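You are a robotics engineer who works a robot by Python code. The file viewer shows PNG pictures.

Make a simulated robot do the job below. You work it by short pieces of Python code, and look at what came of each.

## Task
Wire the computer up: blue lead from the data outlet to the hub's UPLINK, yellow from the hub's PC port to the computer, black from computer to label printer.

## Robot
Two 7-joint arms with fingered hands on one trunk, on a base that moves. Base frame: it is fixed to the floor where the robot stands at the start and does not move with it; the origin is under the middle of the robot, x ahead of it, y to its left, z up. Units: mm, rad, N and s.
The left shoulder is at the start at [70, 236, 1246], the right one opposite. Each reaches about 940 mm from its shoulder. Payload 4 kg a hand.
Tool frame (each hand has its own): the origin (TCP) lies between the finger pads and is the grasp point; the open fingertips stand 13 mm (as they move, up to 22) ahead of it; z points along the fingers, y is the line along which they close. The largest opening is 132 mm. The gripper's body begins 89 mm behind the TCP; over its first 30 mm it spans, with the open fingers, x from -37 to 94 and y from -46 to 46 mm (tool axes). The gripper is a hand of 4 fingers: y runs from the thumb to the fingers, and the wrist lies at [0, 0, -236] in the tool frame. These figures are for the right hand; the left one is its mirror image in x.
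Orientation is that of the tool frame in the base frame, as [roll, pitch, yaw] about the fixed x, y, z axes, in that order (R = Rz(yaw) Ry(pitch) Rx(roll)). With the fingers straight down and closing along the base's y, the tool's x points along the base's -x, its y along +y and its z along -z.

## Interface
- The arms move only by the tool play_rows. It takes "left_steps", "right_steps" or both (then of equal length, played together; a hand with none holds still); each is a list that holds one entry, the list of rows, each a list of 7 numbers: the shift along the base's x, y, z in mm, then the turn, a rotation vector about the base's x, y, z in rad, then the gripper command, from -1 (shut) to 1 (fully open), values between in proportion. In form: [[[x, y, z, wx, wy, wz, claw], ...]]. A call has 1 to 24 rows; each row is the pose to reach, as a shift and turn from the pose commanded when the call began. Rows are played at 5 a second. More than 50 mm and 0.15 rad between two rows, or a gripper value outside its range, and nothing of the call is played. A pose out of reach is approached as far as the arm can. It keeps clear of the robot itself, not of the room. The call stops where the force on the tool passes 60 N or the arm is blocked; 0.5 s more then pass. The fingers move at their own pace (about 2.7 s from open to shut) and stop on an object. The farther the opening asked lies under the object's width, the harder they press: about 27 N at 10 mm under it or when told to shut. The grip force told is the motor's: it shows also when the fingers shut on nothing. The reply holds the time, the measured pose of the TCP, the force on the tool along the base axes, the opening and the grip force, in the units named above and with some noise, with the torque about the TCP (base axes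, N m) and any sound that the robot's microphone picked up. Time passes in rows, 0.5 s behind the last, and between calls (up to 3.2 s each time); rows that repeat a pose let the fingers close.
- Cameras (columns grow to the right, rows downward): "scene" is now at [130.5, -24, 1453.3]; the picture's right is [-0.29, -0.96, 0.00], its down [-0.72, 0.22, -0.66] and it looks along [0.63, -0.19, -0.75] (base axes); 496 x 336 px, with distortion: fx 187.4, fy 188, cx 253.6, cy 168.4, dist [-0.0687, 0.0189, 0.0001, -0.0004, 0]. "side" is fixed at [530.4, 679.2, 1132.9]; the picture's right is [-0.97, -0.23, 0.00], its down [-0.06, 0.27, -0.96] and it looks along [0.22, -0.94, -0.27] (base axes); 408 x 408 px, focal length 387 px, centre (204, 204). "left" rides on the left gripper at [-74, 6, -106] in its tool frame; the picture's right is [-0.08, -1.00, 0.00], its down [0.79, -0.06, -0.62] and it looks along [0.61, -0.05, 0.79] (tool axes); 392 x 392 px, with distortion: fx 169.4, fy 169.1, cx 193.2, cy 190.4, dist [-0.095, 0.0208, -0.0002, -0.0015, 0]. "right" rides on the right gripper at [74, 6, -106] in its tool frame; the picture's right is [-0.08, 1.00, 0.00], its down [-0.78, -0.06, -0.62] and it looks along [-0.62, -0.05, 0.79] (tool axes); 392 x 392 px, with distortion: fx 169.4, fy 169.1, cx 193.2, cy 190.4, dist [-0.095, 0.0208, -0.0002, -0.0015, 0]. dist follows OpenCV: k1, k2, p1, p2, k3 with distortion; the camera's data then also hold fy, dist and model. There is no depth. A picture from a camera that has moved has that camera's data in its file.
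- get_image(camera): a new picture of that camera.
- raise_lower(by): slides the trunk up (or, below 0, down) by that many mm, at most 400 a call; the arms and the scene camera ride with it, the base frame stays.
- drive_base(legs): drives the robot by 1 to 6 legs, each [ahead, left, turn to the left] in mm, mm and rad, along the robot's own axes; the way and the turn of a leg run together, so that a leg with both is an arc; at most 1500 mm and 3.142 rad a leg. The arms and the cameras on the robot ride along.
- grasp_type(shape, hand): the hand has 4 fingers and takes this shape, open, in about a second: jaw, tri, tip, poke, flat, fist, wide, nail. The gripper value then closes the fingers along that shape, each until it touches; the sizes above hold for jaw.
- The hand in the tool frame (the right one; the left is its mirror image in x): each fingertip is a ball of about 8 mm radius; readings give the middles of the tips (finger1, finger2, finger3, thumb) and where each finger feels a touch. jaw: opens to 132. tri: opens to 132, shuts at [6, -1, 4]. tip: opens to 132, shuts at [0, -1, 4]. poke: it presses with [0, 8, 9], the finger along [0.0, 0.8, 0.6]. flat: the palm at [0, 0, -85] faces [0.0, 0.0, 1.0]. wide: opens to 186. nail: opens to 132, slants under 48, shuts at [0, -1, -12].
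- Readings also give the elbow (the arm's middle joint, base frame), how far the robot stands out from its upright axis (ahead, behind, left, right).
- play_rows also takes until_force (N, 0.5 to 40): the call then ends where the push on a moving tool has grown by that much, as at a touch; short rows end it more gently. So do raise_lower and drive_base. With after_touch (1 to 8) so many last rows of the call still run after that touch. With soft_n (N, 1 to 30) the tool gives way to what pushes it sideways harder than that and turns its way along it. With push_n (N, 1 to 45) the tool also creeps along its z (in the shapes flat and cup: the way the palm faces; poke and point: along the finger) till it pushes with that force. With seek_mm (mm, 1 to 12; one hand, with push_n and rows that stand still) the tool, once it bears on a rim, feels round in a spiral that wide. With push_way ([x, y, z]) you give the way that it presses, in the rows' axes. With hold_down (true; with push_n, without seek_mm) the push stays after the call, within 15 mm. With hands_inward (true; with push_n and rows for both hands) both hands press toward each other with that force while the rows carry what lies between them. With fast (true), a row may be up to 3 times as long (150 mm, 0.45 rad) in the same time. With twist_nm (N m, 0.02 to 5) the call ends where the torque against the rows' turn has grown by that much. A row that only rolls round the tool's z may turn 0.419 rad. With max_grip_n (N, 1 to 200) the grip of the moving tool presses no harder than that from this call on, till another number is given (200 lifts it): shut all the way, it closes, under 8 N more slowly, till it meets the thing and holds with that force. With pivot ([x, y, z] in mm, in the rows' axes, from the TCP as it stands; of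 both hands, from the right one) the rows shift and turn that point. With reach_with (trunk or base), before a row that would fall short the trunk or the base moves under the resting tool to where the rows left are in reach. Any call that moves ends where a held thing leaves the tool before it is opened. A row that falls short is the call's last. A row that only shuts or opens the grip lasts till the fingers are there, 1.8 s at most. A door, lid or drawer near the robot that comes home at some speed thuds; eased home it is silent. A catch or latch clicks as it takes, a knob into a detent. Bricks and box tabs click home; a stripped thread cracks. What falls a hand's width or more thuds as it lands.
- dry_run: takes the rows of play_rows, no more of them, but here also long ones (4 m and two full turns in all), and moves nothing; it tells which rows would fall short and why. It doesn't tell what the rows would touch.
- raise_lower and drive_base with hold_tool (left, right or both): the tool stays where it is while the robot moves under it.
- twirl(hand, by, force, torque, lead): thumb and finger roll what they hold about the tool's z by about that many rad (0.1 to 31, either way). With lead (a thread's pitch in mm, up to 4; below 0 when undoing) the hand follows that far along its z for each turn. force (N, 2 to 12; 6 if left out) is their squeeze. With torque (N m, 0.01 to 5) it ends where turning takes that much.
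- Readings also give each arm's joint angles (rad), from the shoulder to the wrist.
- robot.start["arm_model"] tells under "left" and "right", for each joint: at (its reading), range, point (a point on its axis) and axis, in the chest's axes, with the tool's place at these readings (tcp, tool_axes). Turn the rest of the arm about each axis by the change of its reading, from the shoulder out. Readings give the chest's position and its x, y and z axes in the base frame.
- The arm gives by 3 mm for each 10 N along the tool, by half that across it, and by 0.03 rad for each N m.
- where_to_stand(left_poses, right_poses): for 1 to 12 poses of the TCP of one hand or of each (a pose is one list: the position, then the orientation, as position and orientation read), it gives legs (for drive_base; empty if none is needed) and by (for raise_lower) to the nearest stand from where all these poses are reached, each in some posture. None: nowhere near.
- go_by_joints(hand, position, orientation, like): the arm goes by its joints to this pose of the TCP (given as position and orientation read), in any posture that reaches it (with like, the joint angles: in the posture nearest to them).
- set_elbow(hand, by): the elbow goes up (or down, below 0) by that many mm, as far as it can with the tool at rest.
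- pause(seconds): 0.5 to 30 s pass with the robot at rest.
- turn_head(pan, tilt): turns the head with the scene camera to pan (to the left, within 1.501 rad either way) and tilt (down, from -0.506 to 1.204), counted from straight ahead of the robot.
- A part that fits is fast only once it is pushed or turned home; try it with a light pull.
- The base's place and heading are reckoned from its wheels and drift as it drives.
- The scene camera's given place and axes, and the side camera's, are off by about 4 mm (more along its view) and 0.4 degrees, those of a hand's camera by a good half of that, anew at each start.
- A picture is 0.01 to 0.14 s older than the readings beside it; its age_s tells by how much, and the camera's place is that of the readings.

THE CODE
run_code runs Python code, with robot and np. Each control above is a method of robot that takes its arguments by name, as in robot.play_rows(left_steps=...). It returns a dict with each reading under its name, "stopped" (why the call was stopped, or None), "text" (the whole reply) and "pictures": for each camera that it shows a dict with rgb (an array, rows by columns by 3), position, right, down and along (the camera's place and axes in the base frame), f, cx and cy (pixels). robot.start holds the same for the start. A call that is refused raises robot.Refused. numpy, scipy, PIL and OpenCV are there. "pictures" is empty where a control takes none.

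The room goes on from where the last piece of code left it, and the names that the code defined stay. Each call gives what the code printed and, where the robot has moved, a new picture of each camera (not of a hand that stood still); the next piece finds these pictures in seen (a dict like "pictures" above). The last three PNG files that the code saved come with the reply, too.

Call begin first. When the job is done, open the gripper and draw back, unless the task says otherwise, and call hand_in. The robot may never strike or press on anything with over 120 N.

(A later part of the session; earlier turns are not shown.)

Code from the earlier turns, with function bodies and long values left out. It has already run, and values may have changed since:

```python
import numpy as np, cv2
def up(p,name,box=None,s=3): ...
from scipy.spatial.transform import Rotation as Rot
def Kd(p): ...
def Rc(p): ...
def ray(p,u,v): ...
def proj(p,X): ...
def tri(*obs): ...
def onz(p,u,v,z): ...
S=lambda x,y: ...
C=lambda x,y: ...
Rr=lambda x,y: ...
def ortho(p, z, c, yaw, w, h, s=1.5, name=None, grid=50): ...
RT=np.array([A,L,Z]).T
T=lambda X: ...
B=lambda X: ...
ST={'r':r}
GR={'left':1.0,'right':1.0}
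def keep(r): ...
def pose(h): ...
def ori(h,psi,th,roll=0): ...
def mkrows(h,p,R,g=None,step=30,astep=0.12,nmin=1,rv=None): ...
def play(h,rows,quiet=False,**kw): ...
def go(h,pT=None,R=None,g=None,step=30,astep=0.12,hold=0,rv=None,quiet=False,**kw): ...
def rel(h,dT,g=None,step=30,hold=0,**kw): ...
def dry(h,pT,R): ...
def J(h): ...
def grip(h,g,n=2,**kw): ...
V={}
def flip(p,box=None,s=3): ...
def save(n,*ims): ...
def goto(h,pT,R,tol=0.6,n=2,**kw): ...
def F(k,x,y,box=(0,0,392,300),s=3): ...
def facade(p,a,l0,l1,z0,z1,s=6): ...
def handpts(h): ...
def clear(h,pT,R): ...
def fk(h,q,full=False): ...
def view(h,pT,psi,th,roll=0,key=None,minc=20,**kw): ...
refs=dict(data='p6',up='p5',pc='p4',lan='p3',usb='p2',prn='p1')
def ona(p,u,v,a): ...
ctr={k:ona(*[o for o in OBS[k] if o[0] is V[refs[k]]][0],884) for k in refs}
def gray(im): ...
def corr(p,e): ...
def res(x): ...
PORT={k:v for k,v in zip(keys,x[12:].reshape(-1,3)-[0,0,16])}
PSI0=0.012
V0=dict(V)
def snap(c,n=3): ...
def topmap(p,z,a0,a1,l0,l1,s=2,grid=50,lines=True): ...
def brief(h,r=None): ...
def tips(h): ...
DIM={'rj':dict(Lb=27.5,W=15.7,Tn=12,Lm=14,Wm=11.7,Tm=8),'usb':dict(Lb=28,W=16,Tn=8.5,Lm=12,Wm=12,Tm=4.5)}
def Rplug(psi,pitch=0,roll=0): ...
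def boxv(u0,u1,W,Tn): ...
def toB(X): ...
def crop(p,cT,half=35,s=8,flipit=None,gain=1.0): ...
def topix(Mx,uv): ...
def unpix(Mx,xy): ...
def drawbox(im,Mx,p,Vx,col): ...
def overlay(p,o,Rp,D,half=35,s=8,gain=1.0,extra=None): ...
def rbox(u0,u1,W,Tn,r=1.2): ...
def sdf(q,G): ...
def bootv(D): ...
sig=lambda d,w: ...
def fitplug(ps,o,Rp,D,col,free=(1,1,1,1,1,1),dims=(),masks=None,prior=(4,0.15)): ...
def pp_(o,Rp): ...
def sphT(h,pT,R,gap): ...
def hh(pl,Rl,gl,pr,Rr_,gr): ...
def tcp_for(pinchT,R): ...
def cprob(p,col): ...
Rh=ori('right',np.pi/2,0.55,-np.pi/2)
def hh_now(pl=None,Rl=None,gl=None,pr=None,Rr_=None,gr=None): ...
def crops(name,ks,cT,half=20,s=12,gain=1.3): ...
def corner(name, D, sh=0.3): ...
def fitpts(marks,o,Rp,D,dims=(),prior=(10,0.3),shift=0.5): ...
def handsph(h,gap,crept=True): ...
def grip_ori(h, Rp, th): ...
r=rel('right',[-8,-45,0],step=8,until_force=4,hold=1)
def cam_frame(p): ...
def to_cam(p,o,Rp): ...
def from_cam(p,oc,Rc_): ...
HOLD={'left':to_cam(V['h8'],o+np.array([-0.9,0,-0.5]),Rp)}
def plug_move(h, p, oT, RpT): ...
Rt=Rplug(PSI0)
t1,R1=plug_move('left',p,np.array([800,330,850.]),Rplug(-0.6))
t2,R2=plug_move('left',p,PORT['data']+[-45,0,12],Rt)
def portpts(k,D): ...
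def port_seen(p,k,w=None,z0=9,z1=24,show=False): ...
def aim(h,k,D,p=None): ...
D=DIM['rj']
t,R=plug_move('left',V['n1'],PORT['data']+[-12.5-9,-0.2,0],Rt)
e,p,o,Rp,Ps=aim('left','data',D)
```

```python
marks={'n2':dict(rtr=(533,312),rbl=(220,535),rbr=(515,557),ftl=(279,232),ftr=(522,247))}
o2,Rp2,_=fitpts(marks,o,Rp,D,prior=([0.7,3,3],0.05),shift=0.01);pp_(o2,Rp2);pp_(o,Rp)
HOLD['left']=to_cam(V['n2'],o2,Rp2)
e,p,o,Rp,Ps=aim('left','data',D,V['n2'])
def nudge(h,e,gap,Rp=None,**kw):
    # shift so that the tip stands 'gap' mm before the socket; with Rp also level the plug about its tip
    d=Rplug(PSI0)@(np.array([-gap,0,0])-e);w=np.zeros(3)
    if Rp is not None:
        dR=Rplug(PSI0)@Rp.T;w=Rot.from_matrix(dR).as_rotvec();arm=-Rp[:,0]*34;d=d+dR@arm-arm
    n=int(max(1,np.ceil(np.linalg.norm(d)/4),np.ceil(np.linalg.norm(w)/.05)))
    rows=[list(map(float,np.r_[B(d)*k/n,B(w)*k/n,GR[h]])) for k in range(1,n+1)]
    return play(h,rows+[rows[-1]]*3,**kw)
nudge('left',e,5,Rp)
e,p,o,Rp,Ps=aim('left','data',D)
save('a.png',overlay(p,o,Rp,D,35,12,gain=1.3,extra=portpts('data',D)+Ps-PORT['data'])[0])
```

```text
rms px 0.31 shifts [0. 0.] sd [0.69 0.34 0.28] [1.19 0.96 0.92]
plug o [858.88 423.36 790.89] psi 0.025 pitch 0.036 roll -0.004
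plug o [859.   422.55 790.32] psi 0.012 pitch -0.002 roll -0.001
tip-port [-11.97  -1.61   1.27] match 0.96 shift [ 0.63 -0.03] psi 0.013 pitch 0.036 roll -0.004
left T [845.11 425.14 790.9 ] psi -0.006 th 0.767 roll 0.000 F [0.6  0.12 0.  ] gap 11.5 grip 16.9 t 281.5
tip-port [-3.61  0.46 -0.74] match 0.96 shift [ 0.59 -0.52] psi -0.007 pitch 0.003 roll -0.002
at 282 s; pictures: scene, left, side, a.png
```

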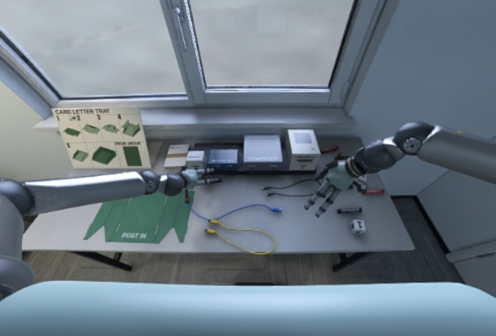

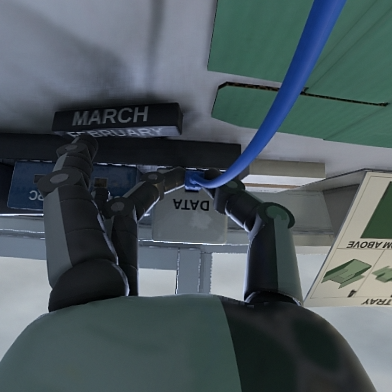

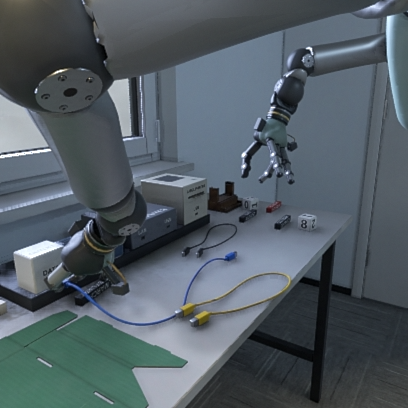

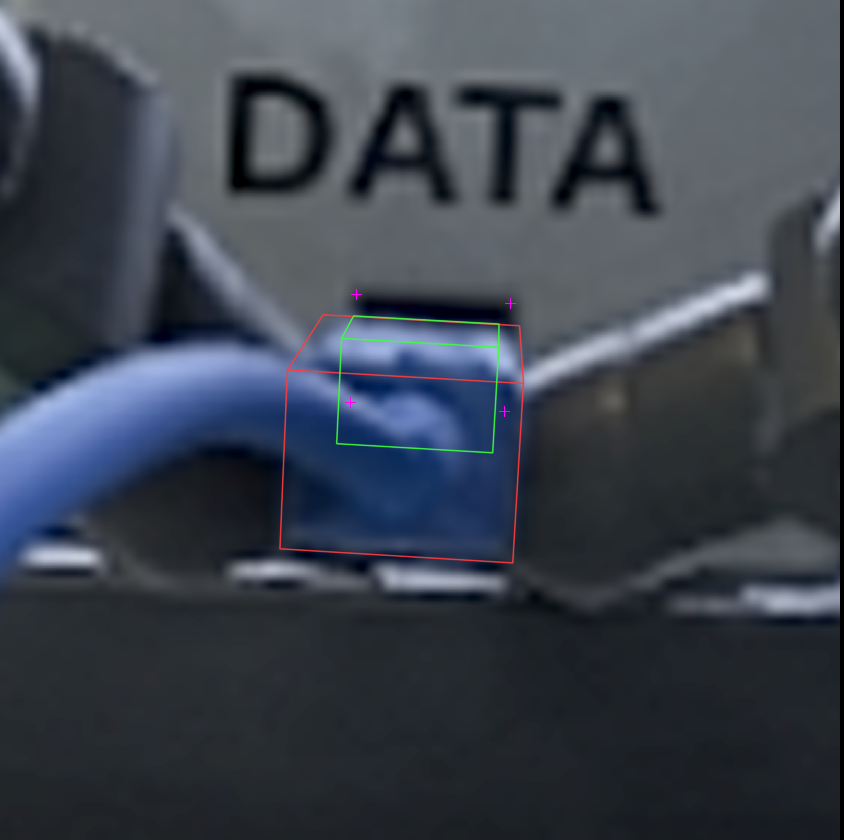

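```python
def Fm(h):
    r=ST['r'];return T(r.get(h+'_mean force',r[h+'_wrist_force']))
def step(h,d,k,D,hold=3,**kw):
    r=rel(h,Rplug(PSI0)@np.array(d,float),hold=hold,quiet=True,step=50,**kw)
    ex=[l[:200] for l in r['text'].split('\n') if not l.startswith(('left_','right_','clock','trunk tr','robot x','stands out','chest','head pan','left joints allow','right joints allow'))]
    print('TCP',T(pose(h)[0]),'F',Fm(h),'tq',T(r[h+'_ft_torque']),'touch',r.get(h+'_touch'),'grip',r[h+'_grasp_force'],ex or '')
    return aim(h,k,D)
e,p,o,Rp,Ps=step('left',[1,-0.4,0.7],'data',D)
for i in range(5):
    e,p,o,Rp,Ps=step('left',[2,0,0],'data',D)
    if Fm('left')[0]<-2.5: break
save('a.png',overlay(p,o,Rp,D,35,12,gain=1.3,extra=portpts('data',D)+Ps-PORT['data'])[0],crop(snap('side'),o,35,12,gain=1.3)[0])
```

```text
TCP [844.82 426.21 793.2 ] F [ 0.14 -0.25 -0.16] tq [ 0.    0.   -0.02] touch [None, [0.2, 6.7, 3.8], None, [-0.3, -7.0, 3.6]] grip 17.3 
tip-port [-3.62  0.15  0.59] match 0.96 shift [0.76 0.09] psi -0.006 pitch 0.003 roll -0.003
TCP [847.96 424.39 792.1 ] F [ 0.33 -0.15 -0.19] tq [ 0.   -0.01  0.01] touch [None, [0.3, 6.5, 4.0], None, [-0.4, -6.7, 2.7]] grip 16.8 
tip-port [-1.34 -0.12 -0.29] match 0.96 shift [-0.06  0.37] psi -0.005 pitch 0.003 roll -0.002
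TCP [851.27 424.66 793.3 ] F [ 0.31  0.02 -0.05] tq [ 0.   -0.01  0.  ] touch [None, [-0.2, 6.6, 3.9], None, [-0.2, -6.6, 2.8]] grip 16.9 
tip-port [ 1.43 -0.12  0.75] match 0.96 shift [ 0.66 -1.  ] psi -0.005 pitch 0.002 roll -0.002
TCP [854.12 424.45 791.7 ] F [-0.76 -0.28  0.34] tq [-0.    0.01 -0.01] touch [None, [-0.6, 7.2, 3.6], None, [0.3, -7.7, 3.4]] grip 17.3 
tip-port [ 4.44 -0.01 -0.45] match 0.95 shift [1.21 0.46] psi -0.005 pitch 0.003 roll -0.002
TCP [854.99 425.84 791.7 ] F [-2.64 -0.44  0.56] tq [-0.03 -0.03 -0.02] touch [None, [0.6, 7.6, 5.4], None, [0.9, -6.9, 3.1]] grip 17.5 
tip-port [ 4.8   0.43 -0.19] match 0.95 shift [0.6  0.32] psi -0.007 pitch 0.003 roll -0.002
at 287 s; pictures: scene, left, side, a.png
```

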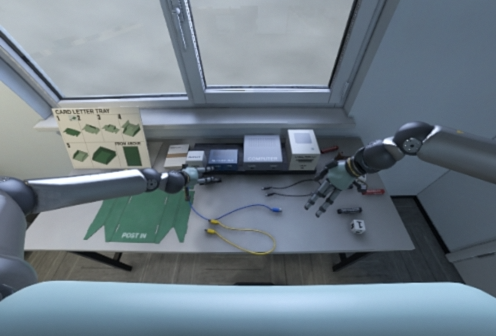

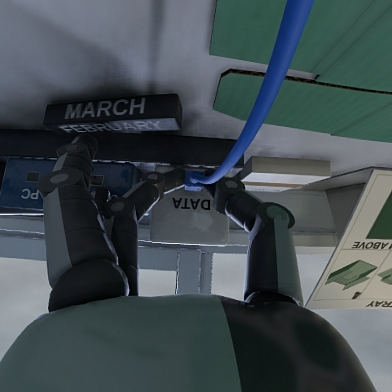

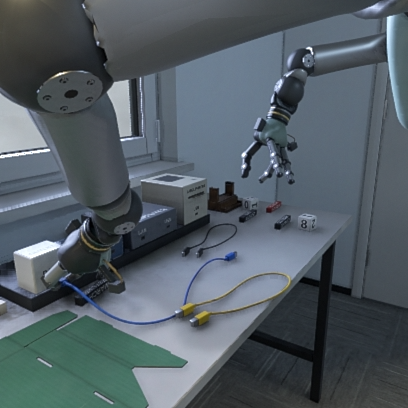

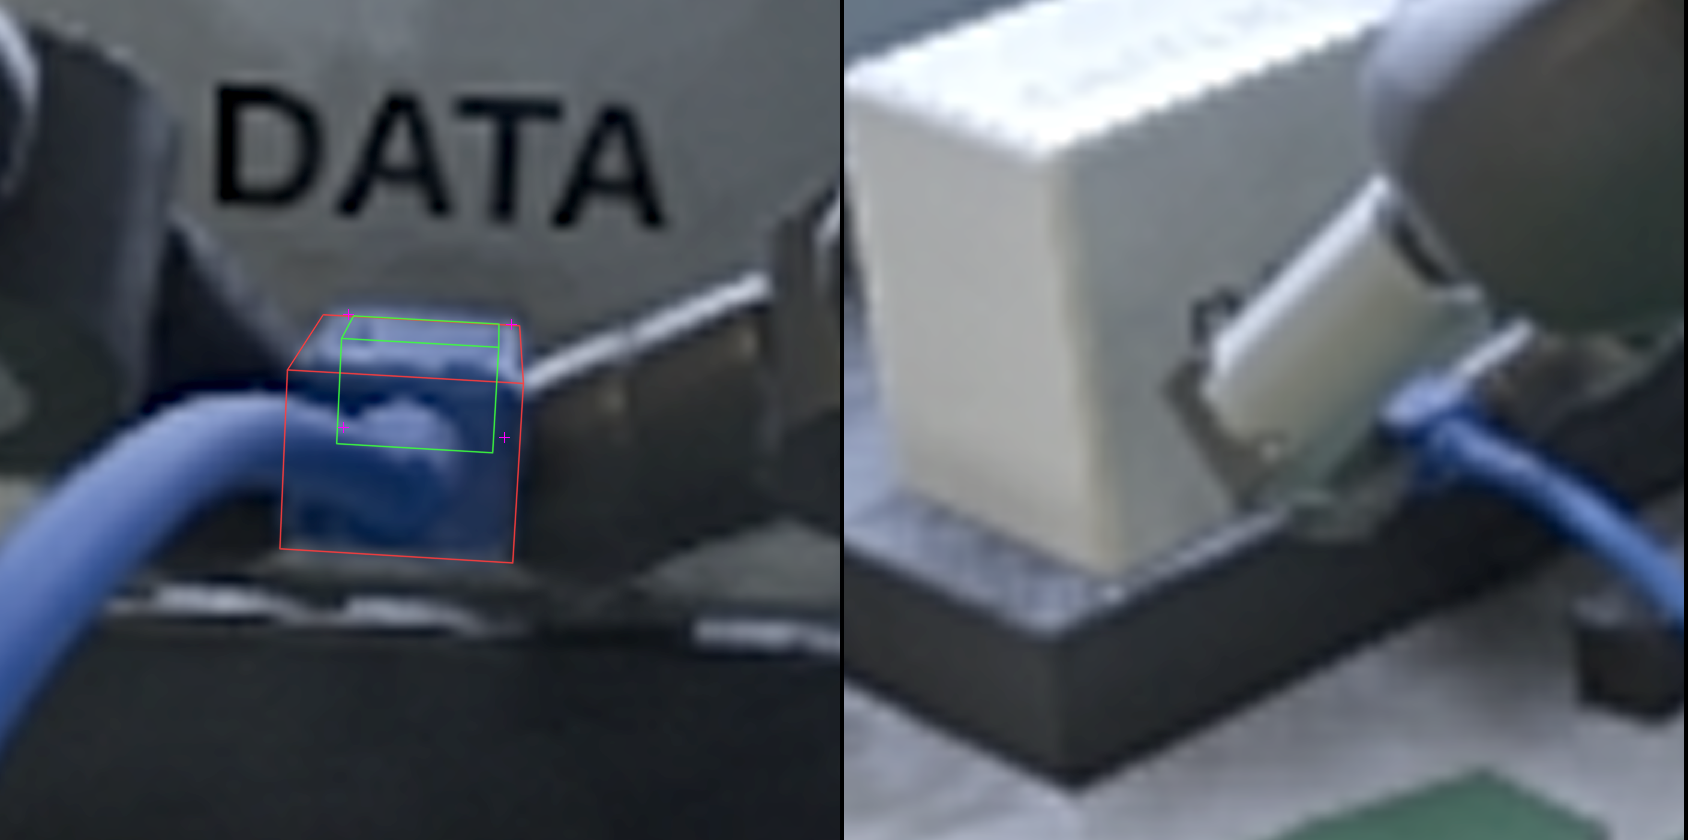

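```python
for i in range(6):
    e,p,o,Rp,Ps=step('left',[1.5,0,0],'data',D)
    tc=ST['r'].get('left_touch')
    if Fm('left')[0]<-9 or tc[0] is not None or tc[2] is not None or 'click' in ST['r']['text']: break
save('a.png',overlay(p,o,Rp,D,35,12,gain=1.3,extra=portpts('data',D)+Ps-PORT['data'])[0],crop(snap('side'),o,35,12,gain=1.3)[0])
```

```text
TCP [854.49 425.76 791.8 ] F [-4.1   0.11  0.72] tq [-0.01 -0.    0.02] touch [None, [1.1, 7.5, 3.8], None, [-0.7, -5.8, 3.3]] grip 17.3 
tip-port [ 5.38  0.13 -0.  ] match 0.95 shift [ 0.21 -0.43] psi -0.008 pitch 0.001 roll -0.002
TCP [855.28 425.63 793.2 ] F [-2.88  0.02  0.1 ] tq [-0.01  0.01  0.  ] touch [None, [-0.1, 7.0, 3.7], None, [-0.1, -6.6, 3.1]] grip 17.6 
tip-port [7.63 0.05 0.21] match 0.94 shift [ 0.57 -1.14] psi -0.006 pitch 0.002 roll -0.001
TCP [857.33 425.   790.7 ] F [-4.8   0.62  0.62] tq [-0.04 -0.   -0.03] touch [None, [0.1, 7.0, 4.3], None, [0.1, -7.5, 3.0]] grip 17.6 
tip-port [ 7.93 -0.03 -0.65] match 0.94 shift [ 0.7  -1.08] psi -0.004 pitch 0.003 roll -0.002
TCP [858.91 425.91 791.2 ] F [-6.93  0.27  0.36] tq [ 0.01  0.01 -0.02] touch [None, [-0.1, 7.3, 3.9], None, [0.1, -6.6, 3.0]] grip 17.9 
tip-port [ 9.74  0.04 -0.45] match 0.93 shift [0.1  0.01] psi -0.008 pitch -0.001 roll -0.002
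TCP [860.   425.57 790.7 ] F [-8.77  0.17  0.38] tq [-0.02 -0.03 -0.01] touch [None, [-0.2, 6.8, 5.0], None, [0.0, -7.4, 2.9]] grip 17.9 
tip-port [ 9.82 -0.1  -0.97] match 0.93 shift [0.32 0.34] psi -0.008 pitch -0.001 roll -0.001
TCP [860.35 425.49 790.6 ] F [-10.04   0.3    0.71] tq [ 0.    0.04 -0.01] touch [None, [-1.5, 7.8, 3.8], [28.6, 77.4, 8.2], [-0.1, -7.6, 2.3]] grip 18.2 
tip-port [10.21 -0.16 -1.14] match 0.93 shift [0.34 0.4 ] psi -0.009 pitch -0.001 roll -0.001
at 292 s; pictures: scene, left, side, a.png
```

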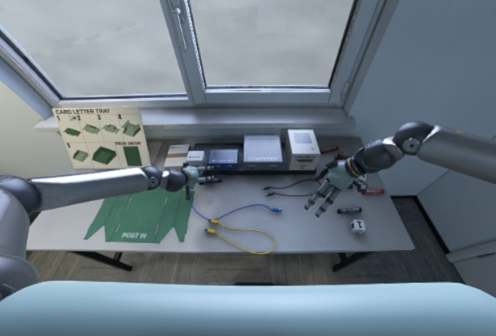

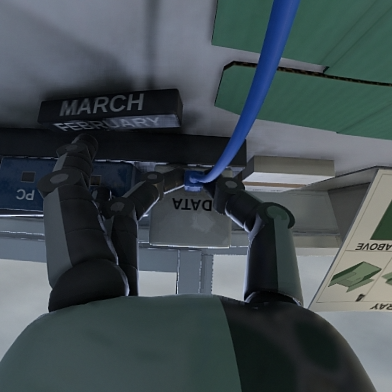

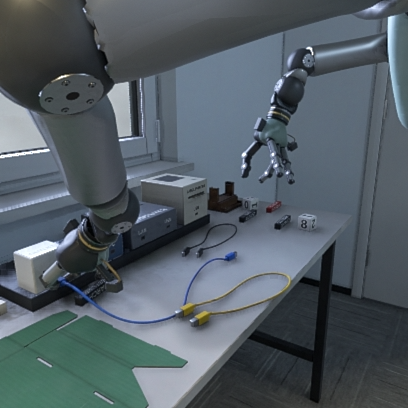

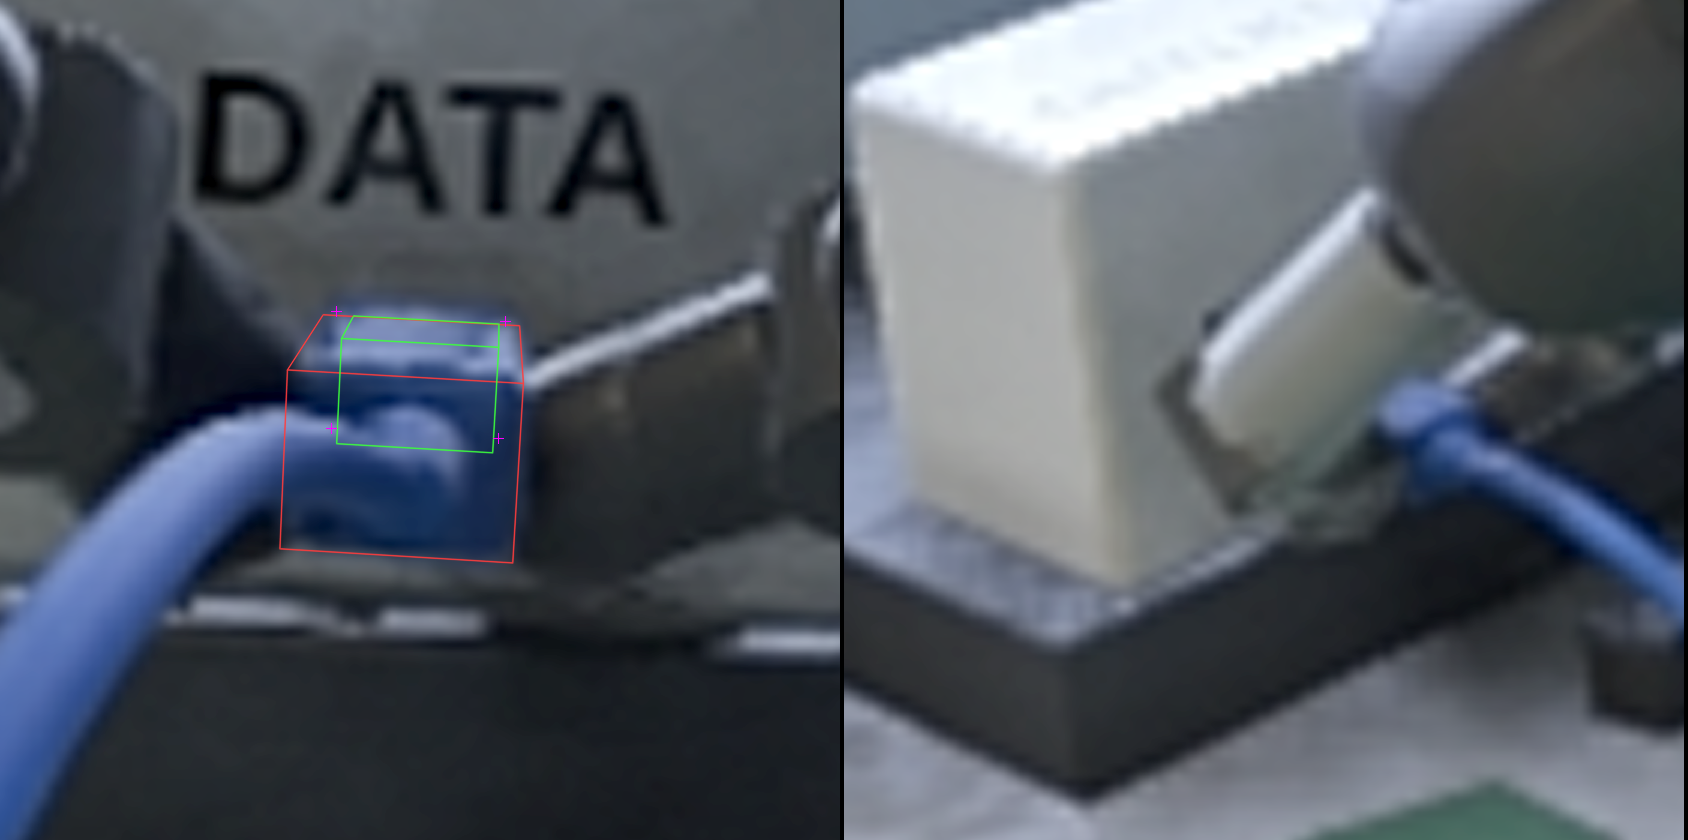

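```python
def turn(h,wT,d=(0,0,0),hold=3,**kw):
    # turn about the pinch point
    t,R=pose(h);pv=R@np.array([0,0,4.]);w=B(wT);n=int(max(1,np.ceil(np.linalg.norm(w)/.04)))
    rows=[list(map(float,np.r_[B(d)*k/n,w*k/n,GR[h]])) for k in range(1,n+1)]
    return play(h,rows+[rows[-1]]*hold,pivot=list(map(float,pv)),**kw)
r=turn('left',[0,0,-0.03]);print(r.get('left_touch'),Fm('left'))
for i in range(4):
    e,p,o,Rp,Ps=step('left',[1.5,0,0.2],'data',D)
    if Fm('left')[0]<-16 or 'click' in ST['r']['text']: break
save('a.png',overlay(p,o,Rp,D,35,12,gain=1.3,extra=portpts('data',D)+Ps-PORT['data'])[0],crop(snap('side'),o,35,12,gain=1.3)[0])
```

```text
left T [860.23 425.23 791.6 ] psi -0.033 th 0.764 roll 0.002 F [-9.5   1.15  0.8 ] gap 11.9 grip 18.5 t 292.9
[None, [0.3, 6.7, 3.9], None, [0.3, -6.4, 3.0]] [-9.54  1.33  0.38]
TCP [860.7  425.41 791.6 ] F [-11.11   1.15   0.8 ] tq [0.01 0.   0.06] touch [None, [0.0, 7.7, 4.4], None, [-0.1, -7.0, 3.4]] grip 18.6 
tip-port [12.14 -0.72 -1.02] match 0.93 shift [ 0.8  -1.48] psi -0.035 pitch 0.001 roll 0.001
TCP [860.07 425.39 791.1 ] F [-12.82   0.91   0.91] tq [-0.02  0.    0.01] touch [None, [-0.3, 7.4, 5.1], None, [0.2, -7.4, 3.3]] grip 19.3 
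tip-port [12.28 -0.57 -1.17] match 0.92 shift [-0.26 -0.62] psi -0.038 pitch 0.000 roll 0.002
TCP [862.72 426.59 791.3 ] F [-12.36   0.58   1.08] tq [-0.03 -0.   -0.17] touch [None, [0.5, 7.4, 3.1], [27.8, 80.2, 9.5], [-0.4, -7.1, 3.2]] grip 18.6 
tip-port [13.55 -0.49 -1.05] match 0.91 shift [ 0.93 -0.62] psi -0.040 pitch 0.001 roll 0.002
TCP [863.16 426.54 791.2 ] F [-13.7    1.66   1.47] tq [-0.03 -0.07 -0.29] touch [None, [-0.9, 7.7, 3.3], [28.2, 82.0, 8.7], [-0.1, -7.0, 2.7]] grip 18.7 ['heard: snap']
tip-port [13.82 -0.78 -1.14] match 0.92 shift [ 0.77 -0.18] psi -0.045 pitch 0.003 roll -0.000
at 297 s; pictures: scene, left, side, a.png
```

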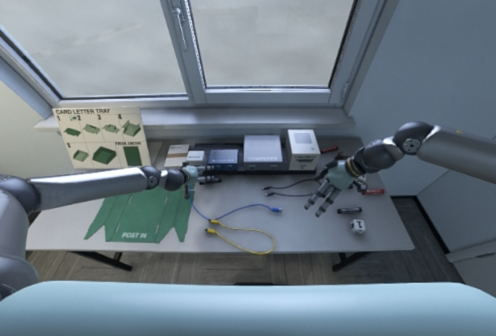

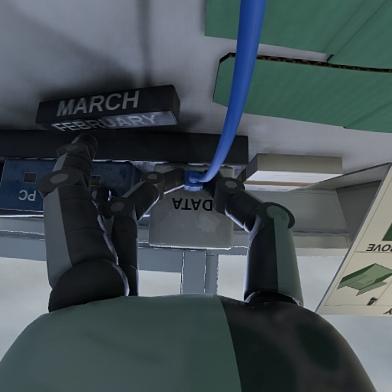

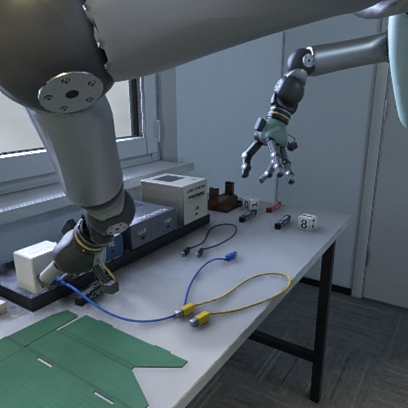

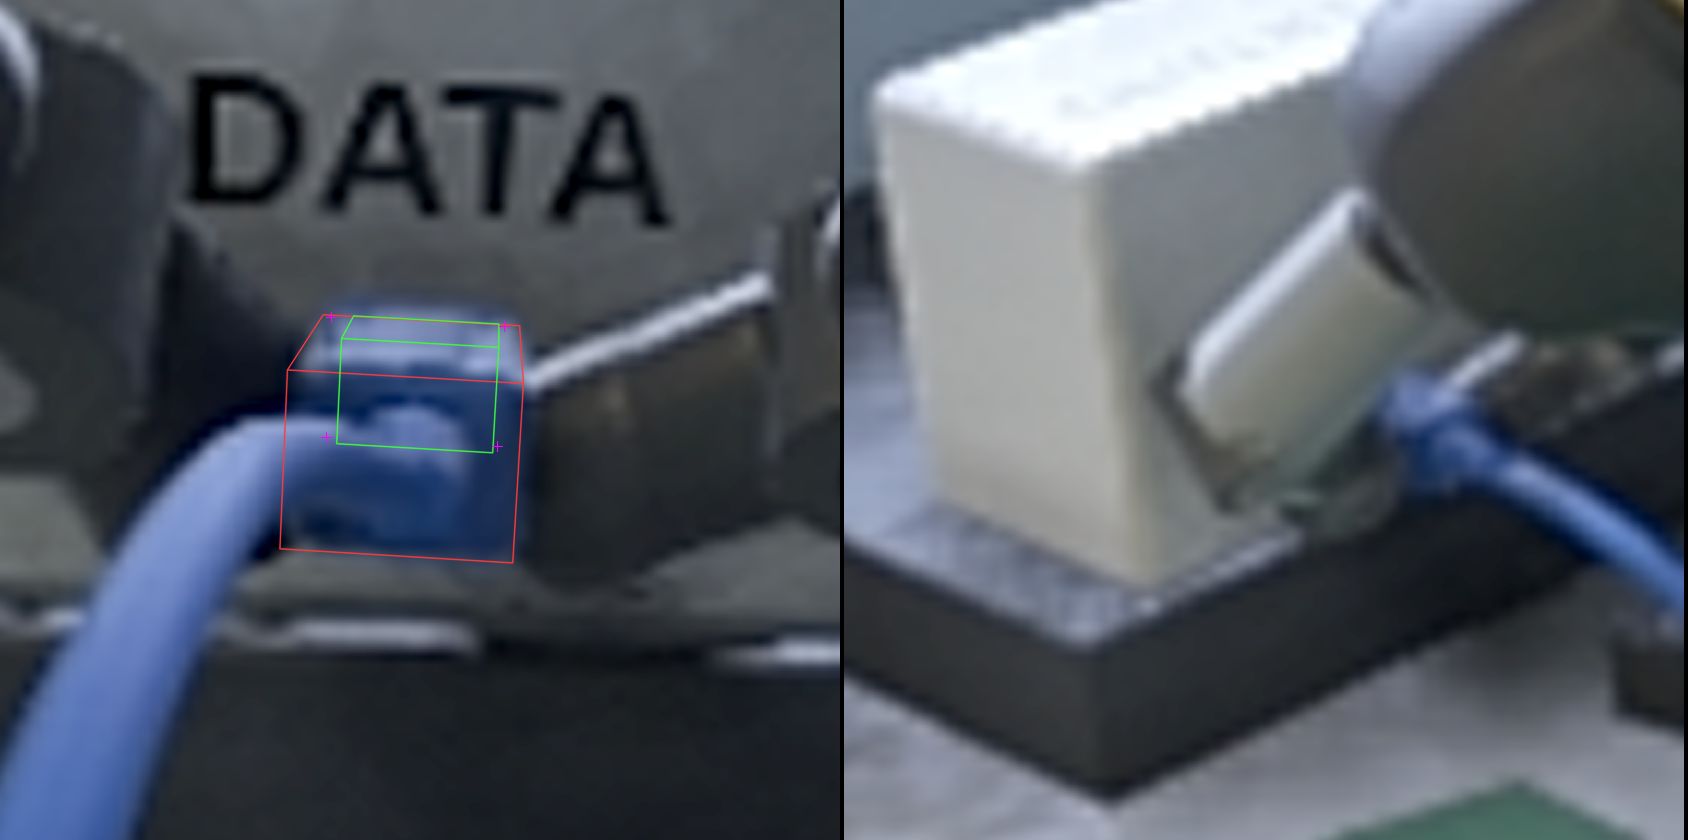

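```python
e,p,o,Rp,Ps=step('left',[-5,0,0],'data',D)
turn('left',[0,0,0.03]);print(Fm('left'))
for i in range(8):
    e,p,o,Rp,Ps=step('left',[-1.5,0,0],'data',D)
    if Fm('left')[0]>2.8: break
```

```text
TCP [862.75 426.49 791.6 ] F [-5.97  0.69  0.29] tq [ 0.02 -0.02 -0.16] touch [None, [0.2, 7.0, 4.6], [28.6, 79.8, 9.3], [-0.4, -7.5, 3.5]] grip 18.2 
tip-port [13.71 -0.6  -0.7 ] match 0.91 shift [-0.17 -0.13] psi -0.042 pitch 0.002 roll 0.003
left T [862.46 425.85 792.3 ] psi -0.028 th 0.766 roll 0.007 F [-7.36  2.27  0.  ] gap 11.3 grip 16.8 t 298.3
[-6.46  2.22 -0.18]
TCP [862.21 425.65 792.4 ] F [-4.42  2.29 -0.32] tq [ 0.07 -0.07 -0.66] touch [None, [-0.3, 6.5, 5.2], [27.6, 83.9, 9.4], [0.2, -7.1, 3.1]] grip 15.9 
tip-port [12.54 -0.21 -0.35] match 0.92 shift [ 0.41 -0.79] psi -0.028 pitch 0.004 roll 0.005
TCP [861.01 425.73 793.7 ] F [-0.8   0.94 -0.02] tq [ 0.15 -0.04 -0.54] touch [None, [0.0, 7.5, 5.4], [27.9, 84.0, 9.3], [0.0, -7.2, 2.8]] grip 15.1 
tip-port [13.09 -0.49  0.81] match 0.92 shift [ 0.75 -0.01] psi -0.023 pitch 0.003 roll 0.007
TCP [860.82 425.66 794.1 ] F [0.84 1.19 0.18] tq [ 0.17 -0.03 -0.46] touch [None, [0.4, 7.6, 5.2], [28.3, 83.3, 8.2], [0.0, -7.3, 2.6]] grip 15.1 
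tip-port [12.73 -0.47  1.23] match 0.91 shift [ 0.12 -1.64] psi -0.018 pitch 0.002 roll 0.008
TCP [861.52 424.65 793.8 ] F [ 3.6   0.4  -0.18] tq [ 0.11 -0.03 -0.41] touch [None, [-0.5, 6.9, 6.0], [28.1, 83.6, 8.5], [-0.2, -6.8, 3.1]] grip 15.0 
tip-port [11.62 -0.47  1.6 ] match 0.92 shift [ 0.68 -1.59] psi -0.017 pitch 0.002 roll 0.005
at 303 s; pictures: scene, side
```

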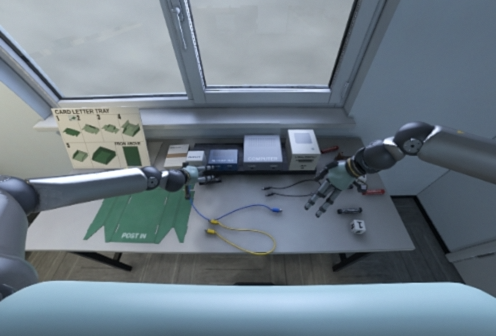

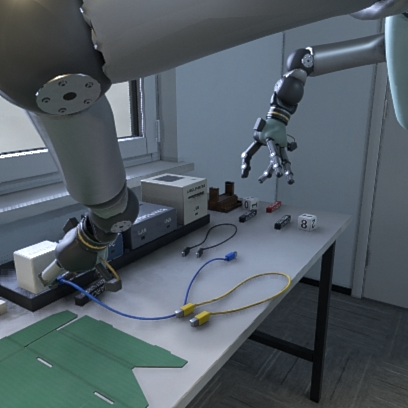

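```python
r=turn('left',[0,0,-0.035],d=(2.0,0,0));print(Fm('left'),r.get('left_touch'))
r=grip('left',-0.55,4);brief('left')
r=rel('left',[-14,0,16],step=5,until_force=6)
r=rel('left',[-10,0,30],step=10,hold=1)
view('left',[845,425,835],0,0.15,key='v1',minc=5,g=0)
o_seat=PORT['data']+[-0.5,0,0]
save('a.png',overlay(V['v1'],o_seat,Rplug(PSI0),D,35,12,gain=1.3)[0],crop(snap('side'),o_seat,35,12,gain=1.3)[0])
```

```text
left T [860.75 425.   793.7 ] psi -0.040 th 0.766 roll 0.002 F [ 1.02 -0.15 -0.2 ] gap 11.3 grip 15.4 t 303.4
[0.73 0.58 0.13] [None, [0.5, 7.1, 4.1], None, [0.0, -7.1, 3.0]]
left T [860.28 424.82 793.7 ] psi -0.041 th 0.766 roll 0.003 F [0.37 0.14 0.2 ] gap 31.1 grip 0.1 t 306.2
left T [848.38 425.83 808.5 ] psi -0.039 th 0.766 roll 0.003 F [1.17 0.01 0.1 ] gap 31.1 grip 0.1 t 307.7
left T [838.96 425.62 838.5 ] psi -0.039 th 0.766 roll 0.003 F [-0.47 -0.17 -0.9 ] gap 31.1 grip 0.0 t 309.1
at 311 s; pictures: scene, left, side, a.png
```

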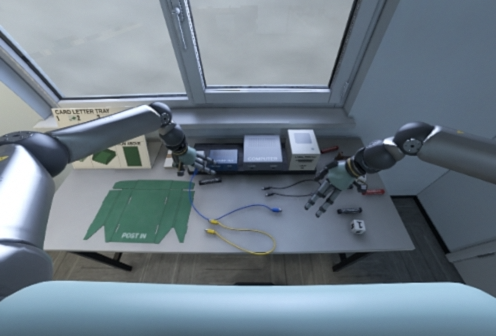

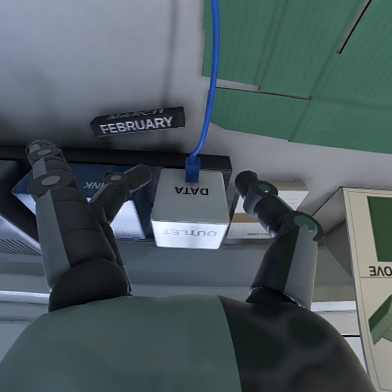

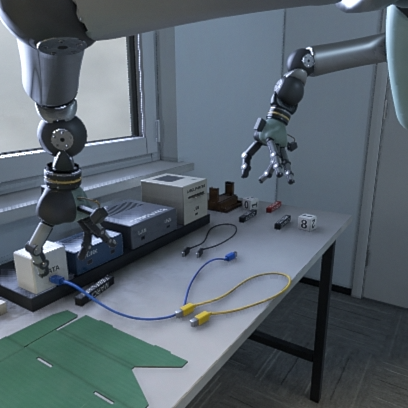

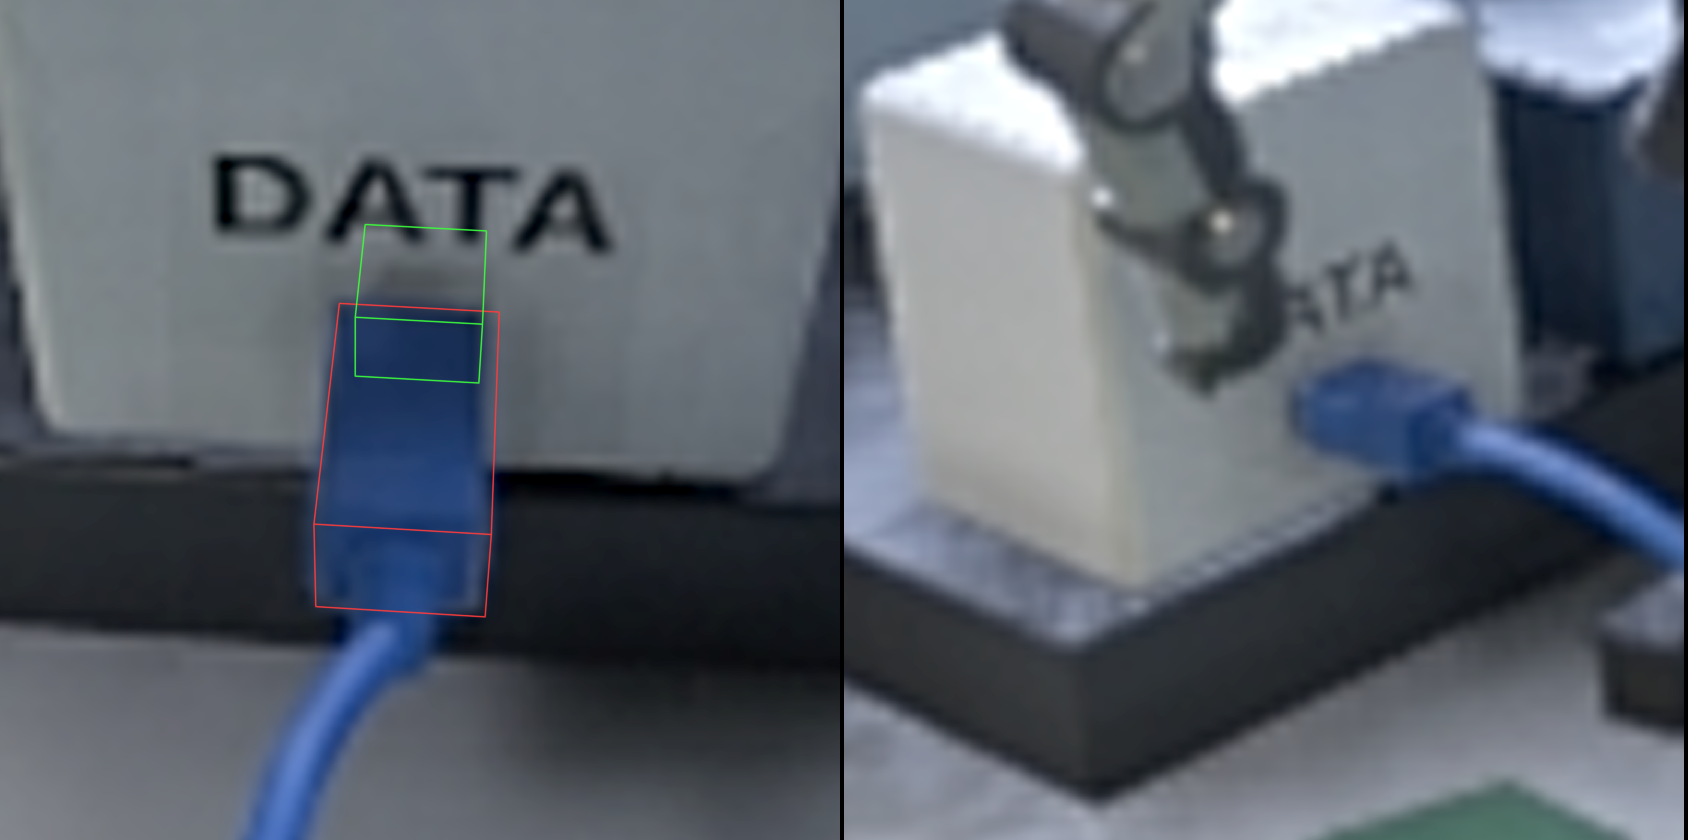

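```python
go('left',[780,440,900],ori('left',-0.3,0.3),quiet=True)
view('left',[720,430,930],-1.2,0.4,key='w1')
view('right',[700,62,810],1.6,0.5,key='u1',g=-0.3)
view('right',[670,55,805],1.15,0.5,key='u2')
o1,Rp1,_,e=fitplug([V['u1'],V['u2']],[696,46,746],Rplug(-1.53,0,np.pi/2),DIM['rj'],'blue',free=(1,0,1,0,1,0));pp_(o1,Rp1);print(e)
save('a.png',*[overlay(V[k],o1,Rp1,DIM['rj'],40,7)[0] for k in ['u1','u2']])
save('b.png',topmap(V['w1'],744,520,900,0,520,2.2))
```

```text
plug o [696.73  53.24 746.  ] psi -1.722 pitch -0.000 roll 1.571
0.16481085966634948
at 321 s; pictures: scene, right, left, side, a.png, b.png
```

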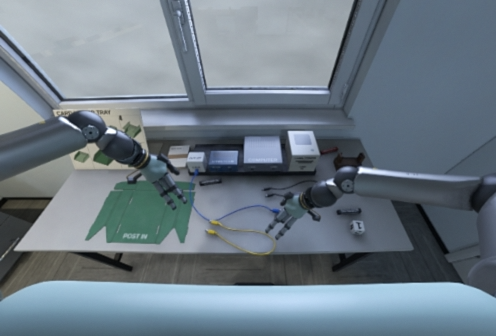

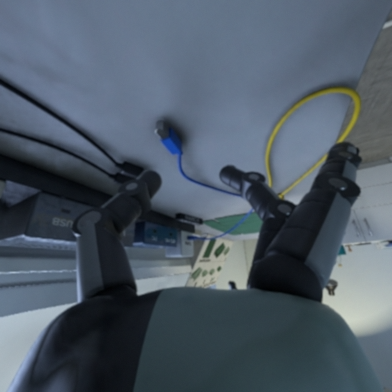

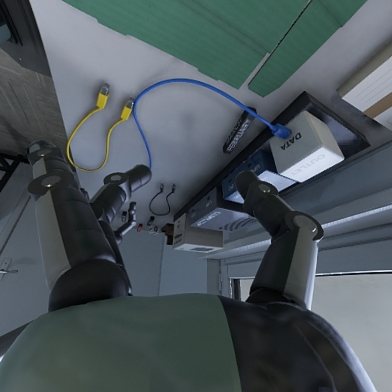

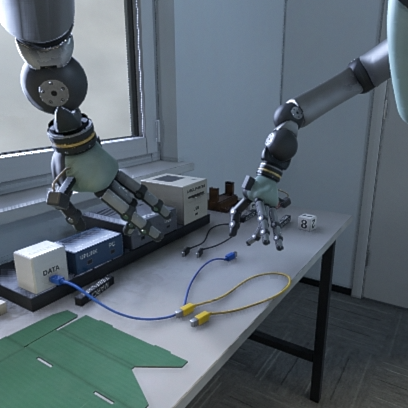

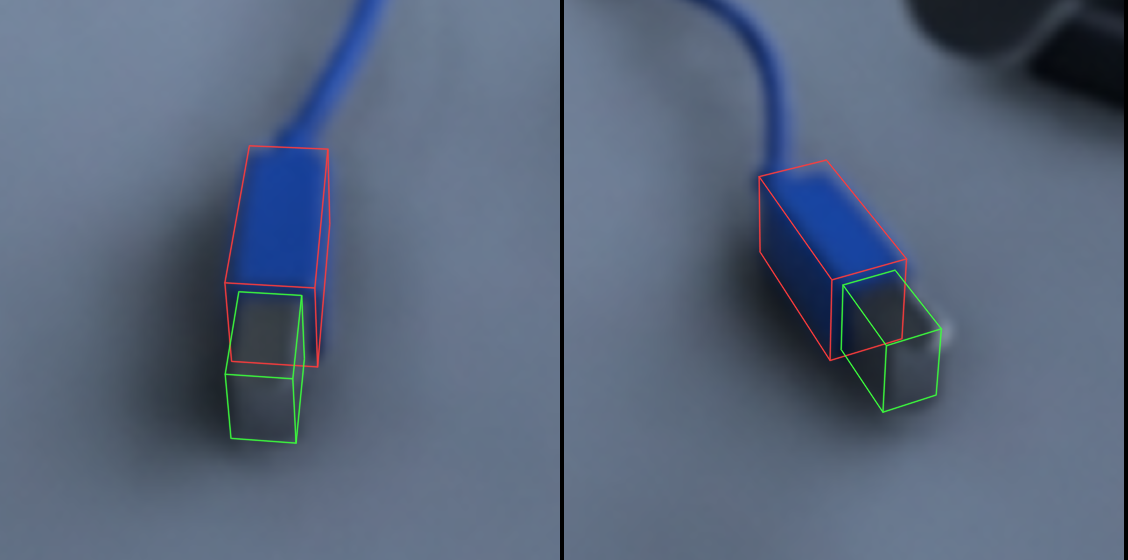

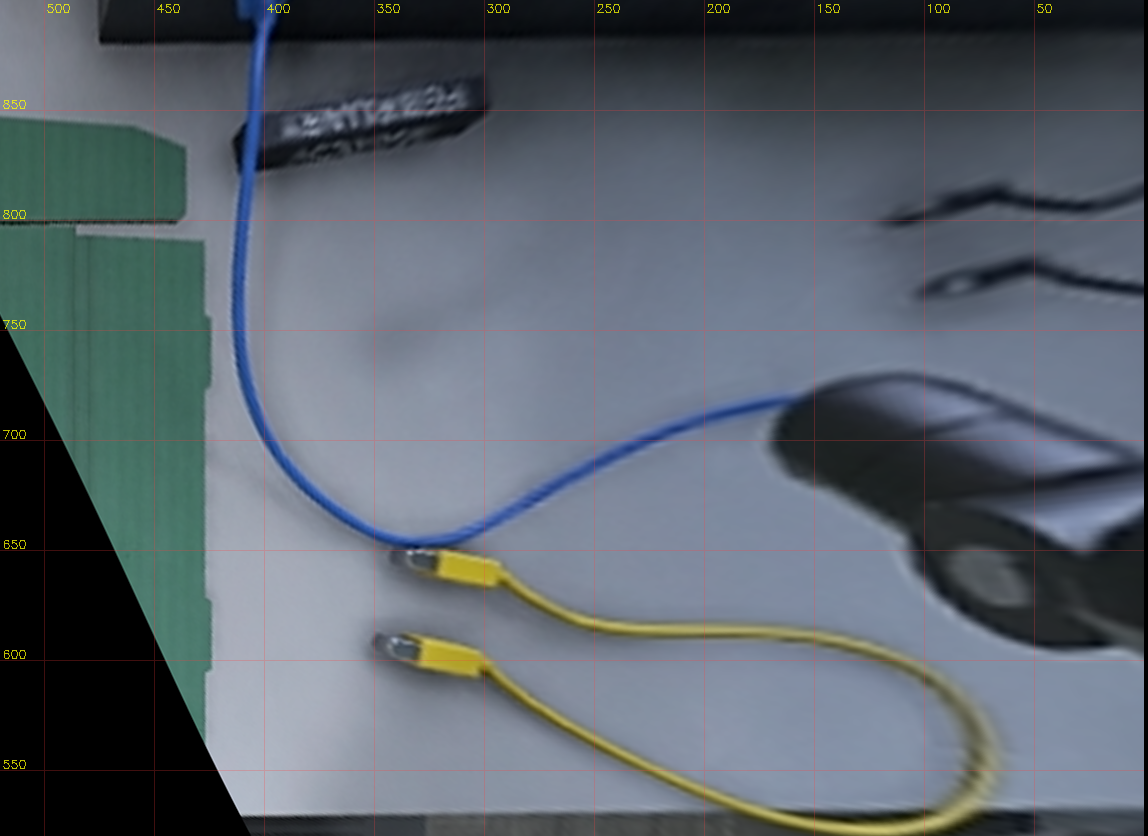

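```python
Ry=ori('right',1.57,0.3)
go('right',[570,118,800],Ry,g=-0.72,quiet=True)
goto('right',[570,118,768],Ry,tol=1.2)
p=snap('right');save('a.png',flip(p,(60,40,340,300),3))
r=rel('right',[0,0,-16],step=2,until_force=3);print(r.get('right_touch'))
r=rel('right',[0,0,1.5],hold=1)
```

```text
right T [569.73 117.3  768.3 ] psi 1.567 th 0.302 roll -0.005 F [ 0.05  0.44 -0.3 ] gap 19.1 grip 0.1 t 324.3
right T [569.52 117.   755.6 ] psi 1.568 th 0.302 roll -0.003 F [ 0.07 -0.19  0.2 ] gap 19.1 grip 0.0 t 326.6
    ["stopped in row 8 (right hand): the force on the tool changed by as much as was asked; the commanded pose now lies on the row's line, as far along as the tool got"]
None
right T [569.56 118.62 757.3 ] psi 1.570 th 0.302 roll -0.003 F [0.32 0.01 0.4 ] gap 19.1 grip 0.0 t 327.0
at 327 s; pictures: scene, right, side, a.png
```

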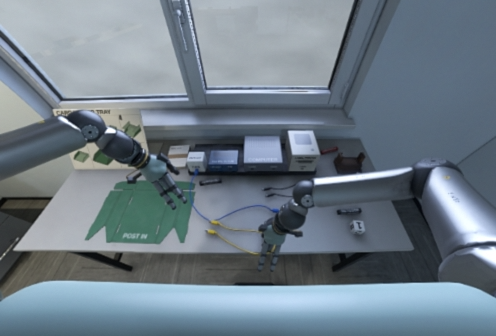

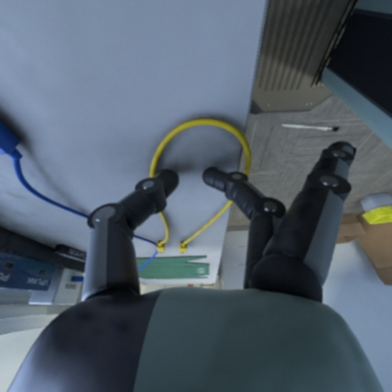

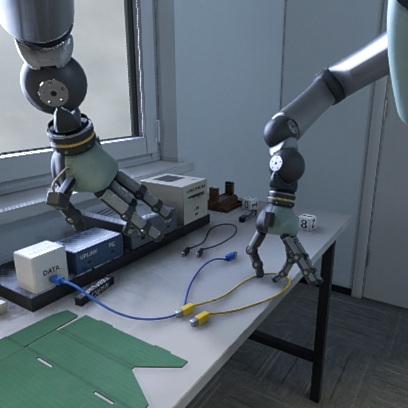

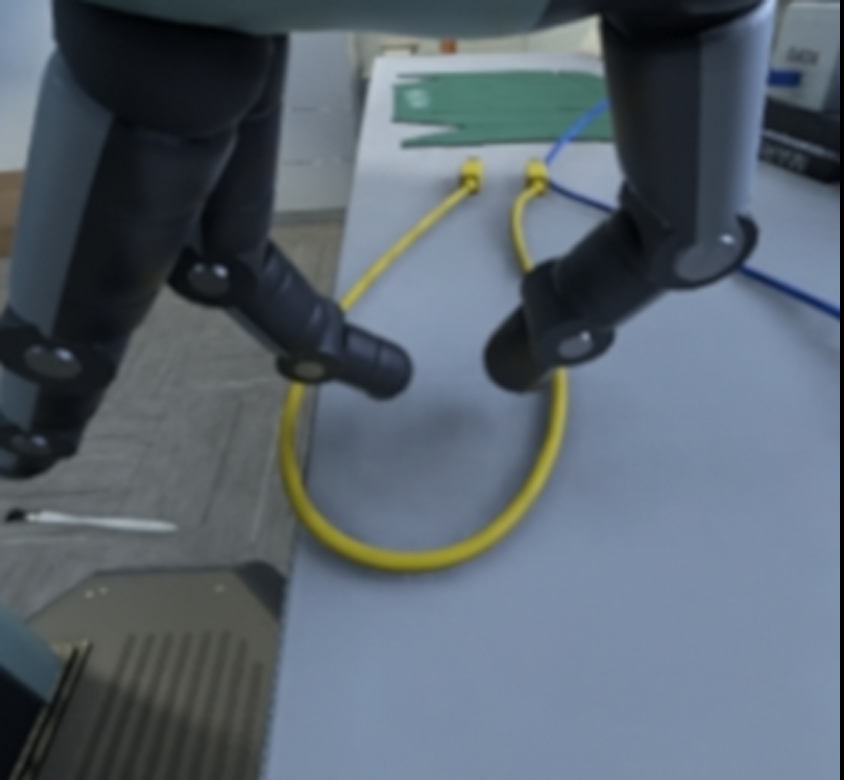

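```python
def drag(h,pts,R,z=756.3,n=6):
    for q in pts:
        for i in range(n):
            r=go(h,[q[0],q[1],z],R,step=10,until_force=6,quiet=True)
            if not r['stopped']: break
            f=np.linalg.norm(r[h+'_wrist_force'])
            if f>5: brief(h);return
            z+=0.4
        brief(h)
drag('right',[(575,85),(600,30),(625,-40)],Ry)
up(snap('side'),'a.png',(0,150,340,350),4)
```

```text
right T [575.58  84.15 756.8 ] psi 1.571 th 0.295 roll -0.003 F [0.45 0.81 1.4 ] gap 19.4 grip 0.2 t 328.9
right T [600.73  30.46 757.6 ] psi 1.575 th 0.302 roll 0.002 F [-1.05  1.96  4.9 ] gap 18.3 grip 0.1 t 331.8
right T [624.13 -40.01 757.1 ] psi 1.569 th 0.307 roll -0.004 F [-1.26  3.37  5.2 ] gap 19.9 grip 0.0 t 335.2
at 335 s; pictures: scene, right, side, a.png
```

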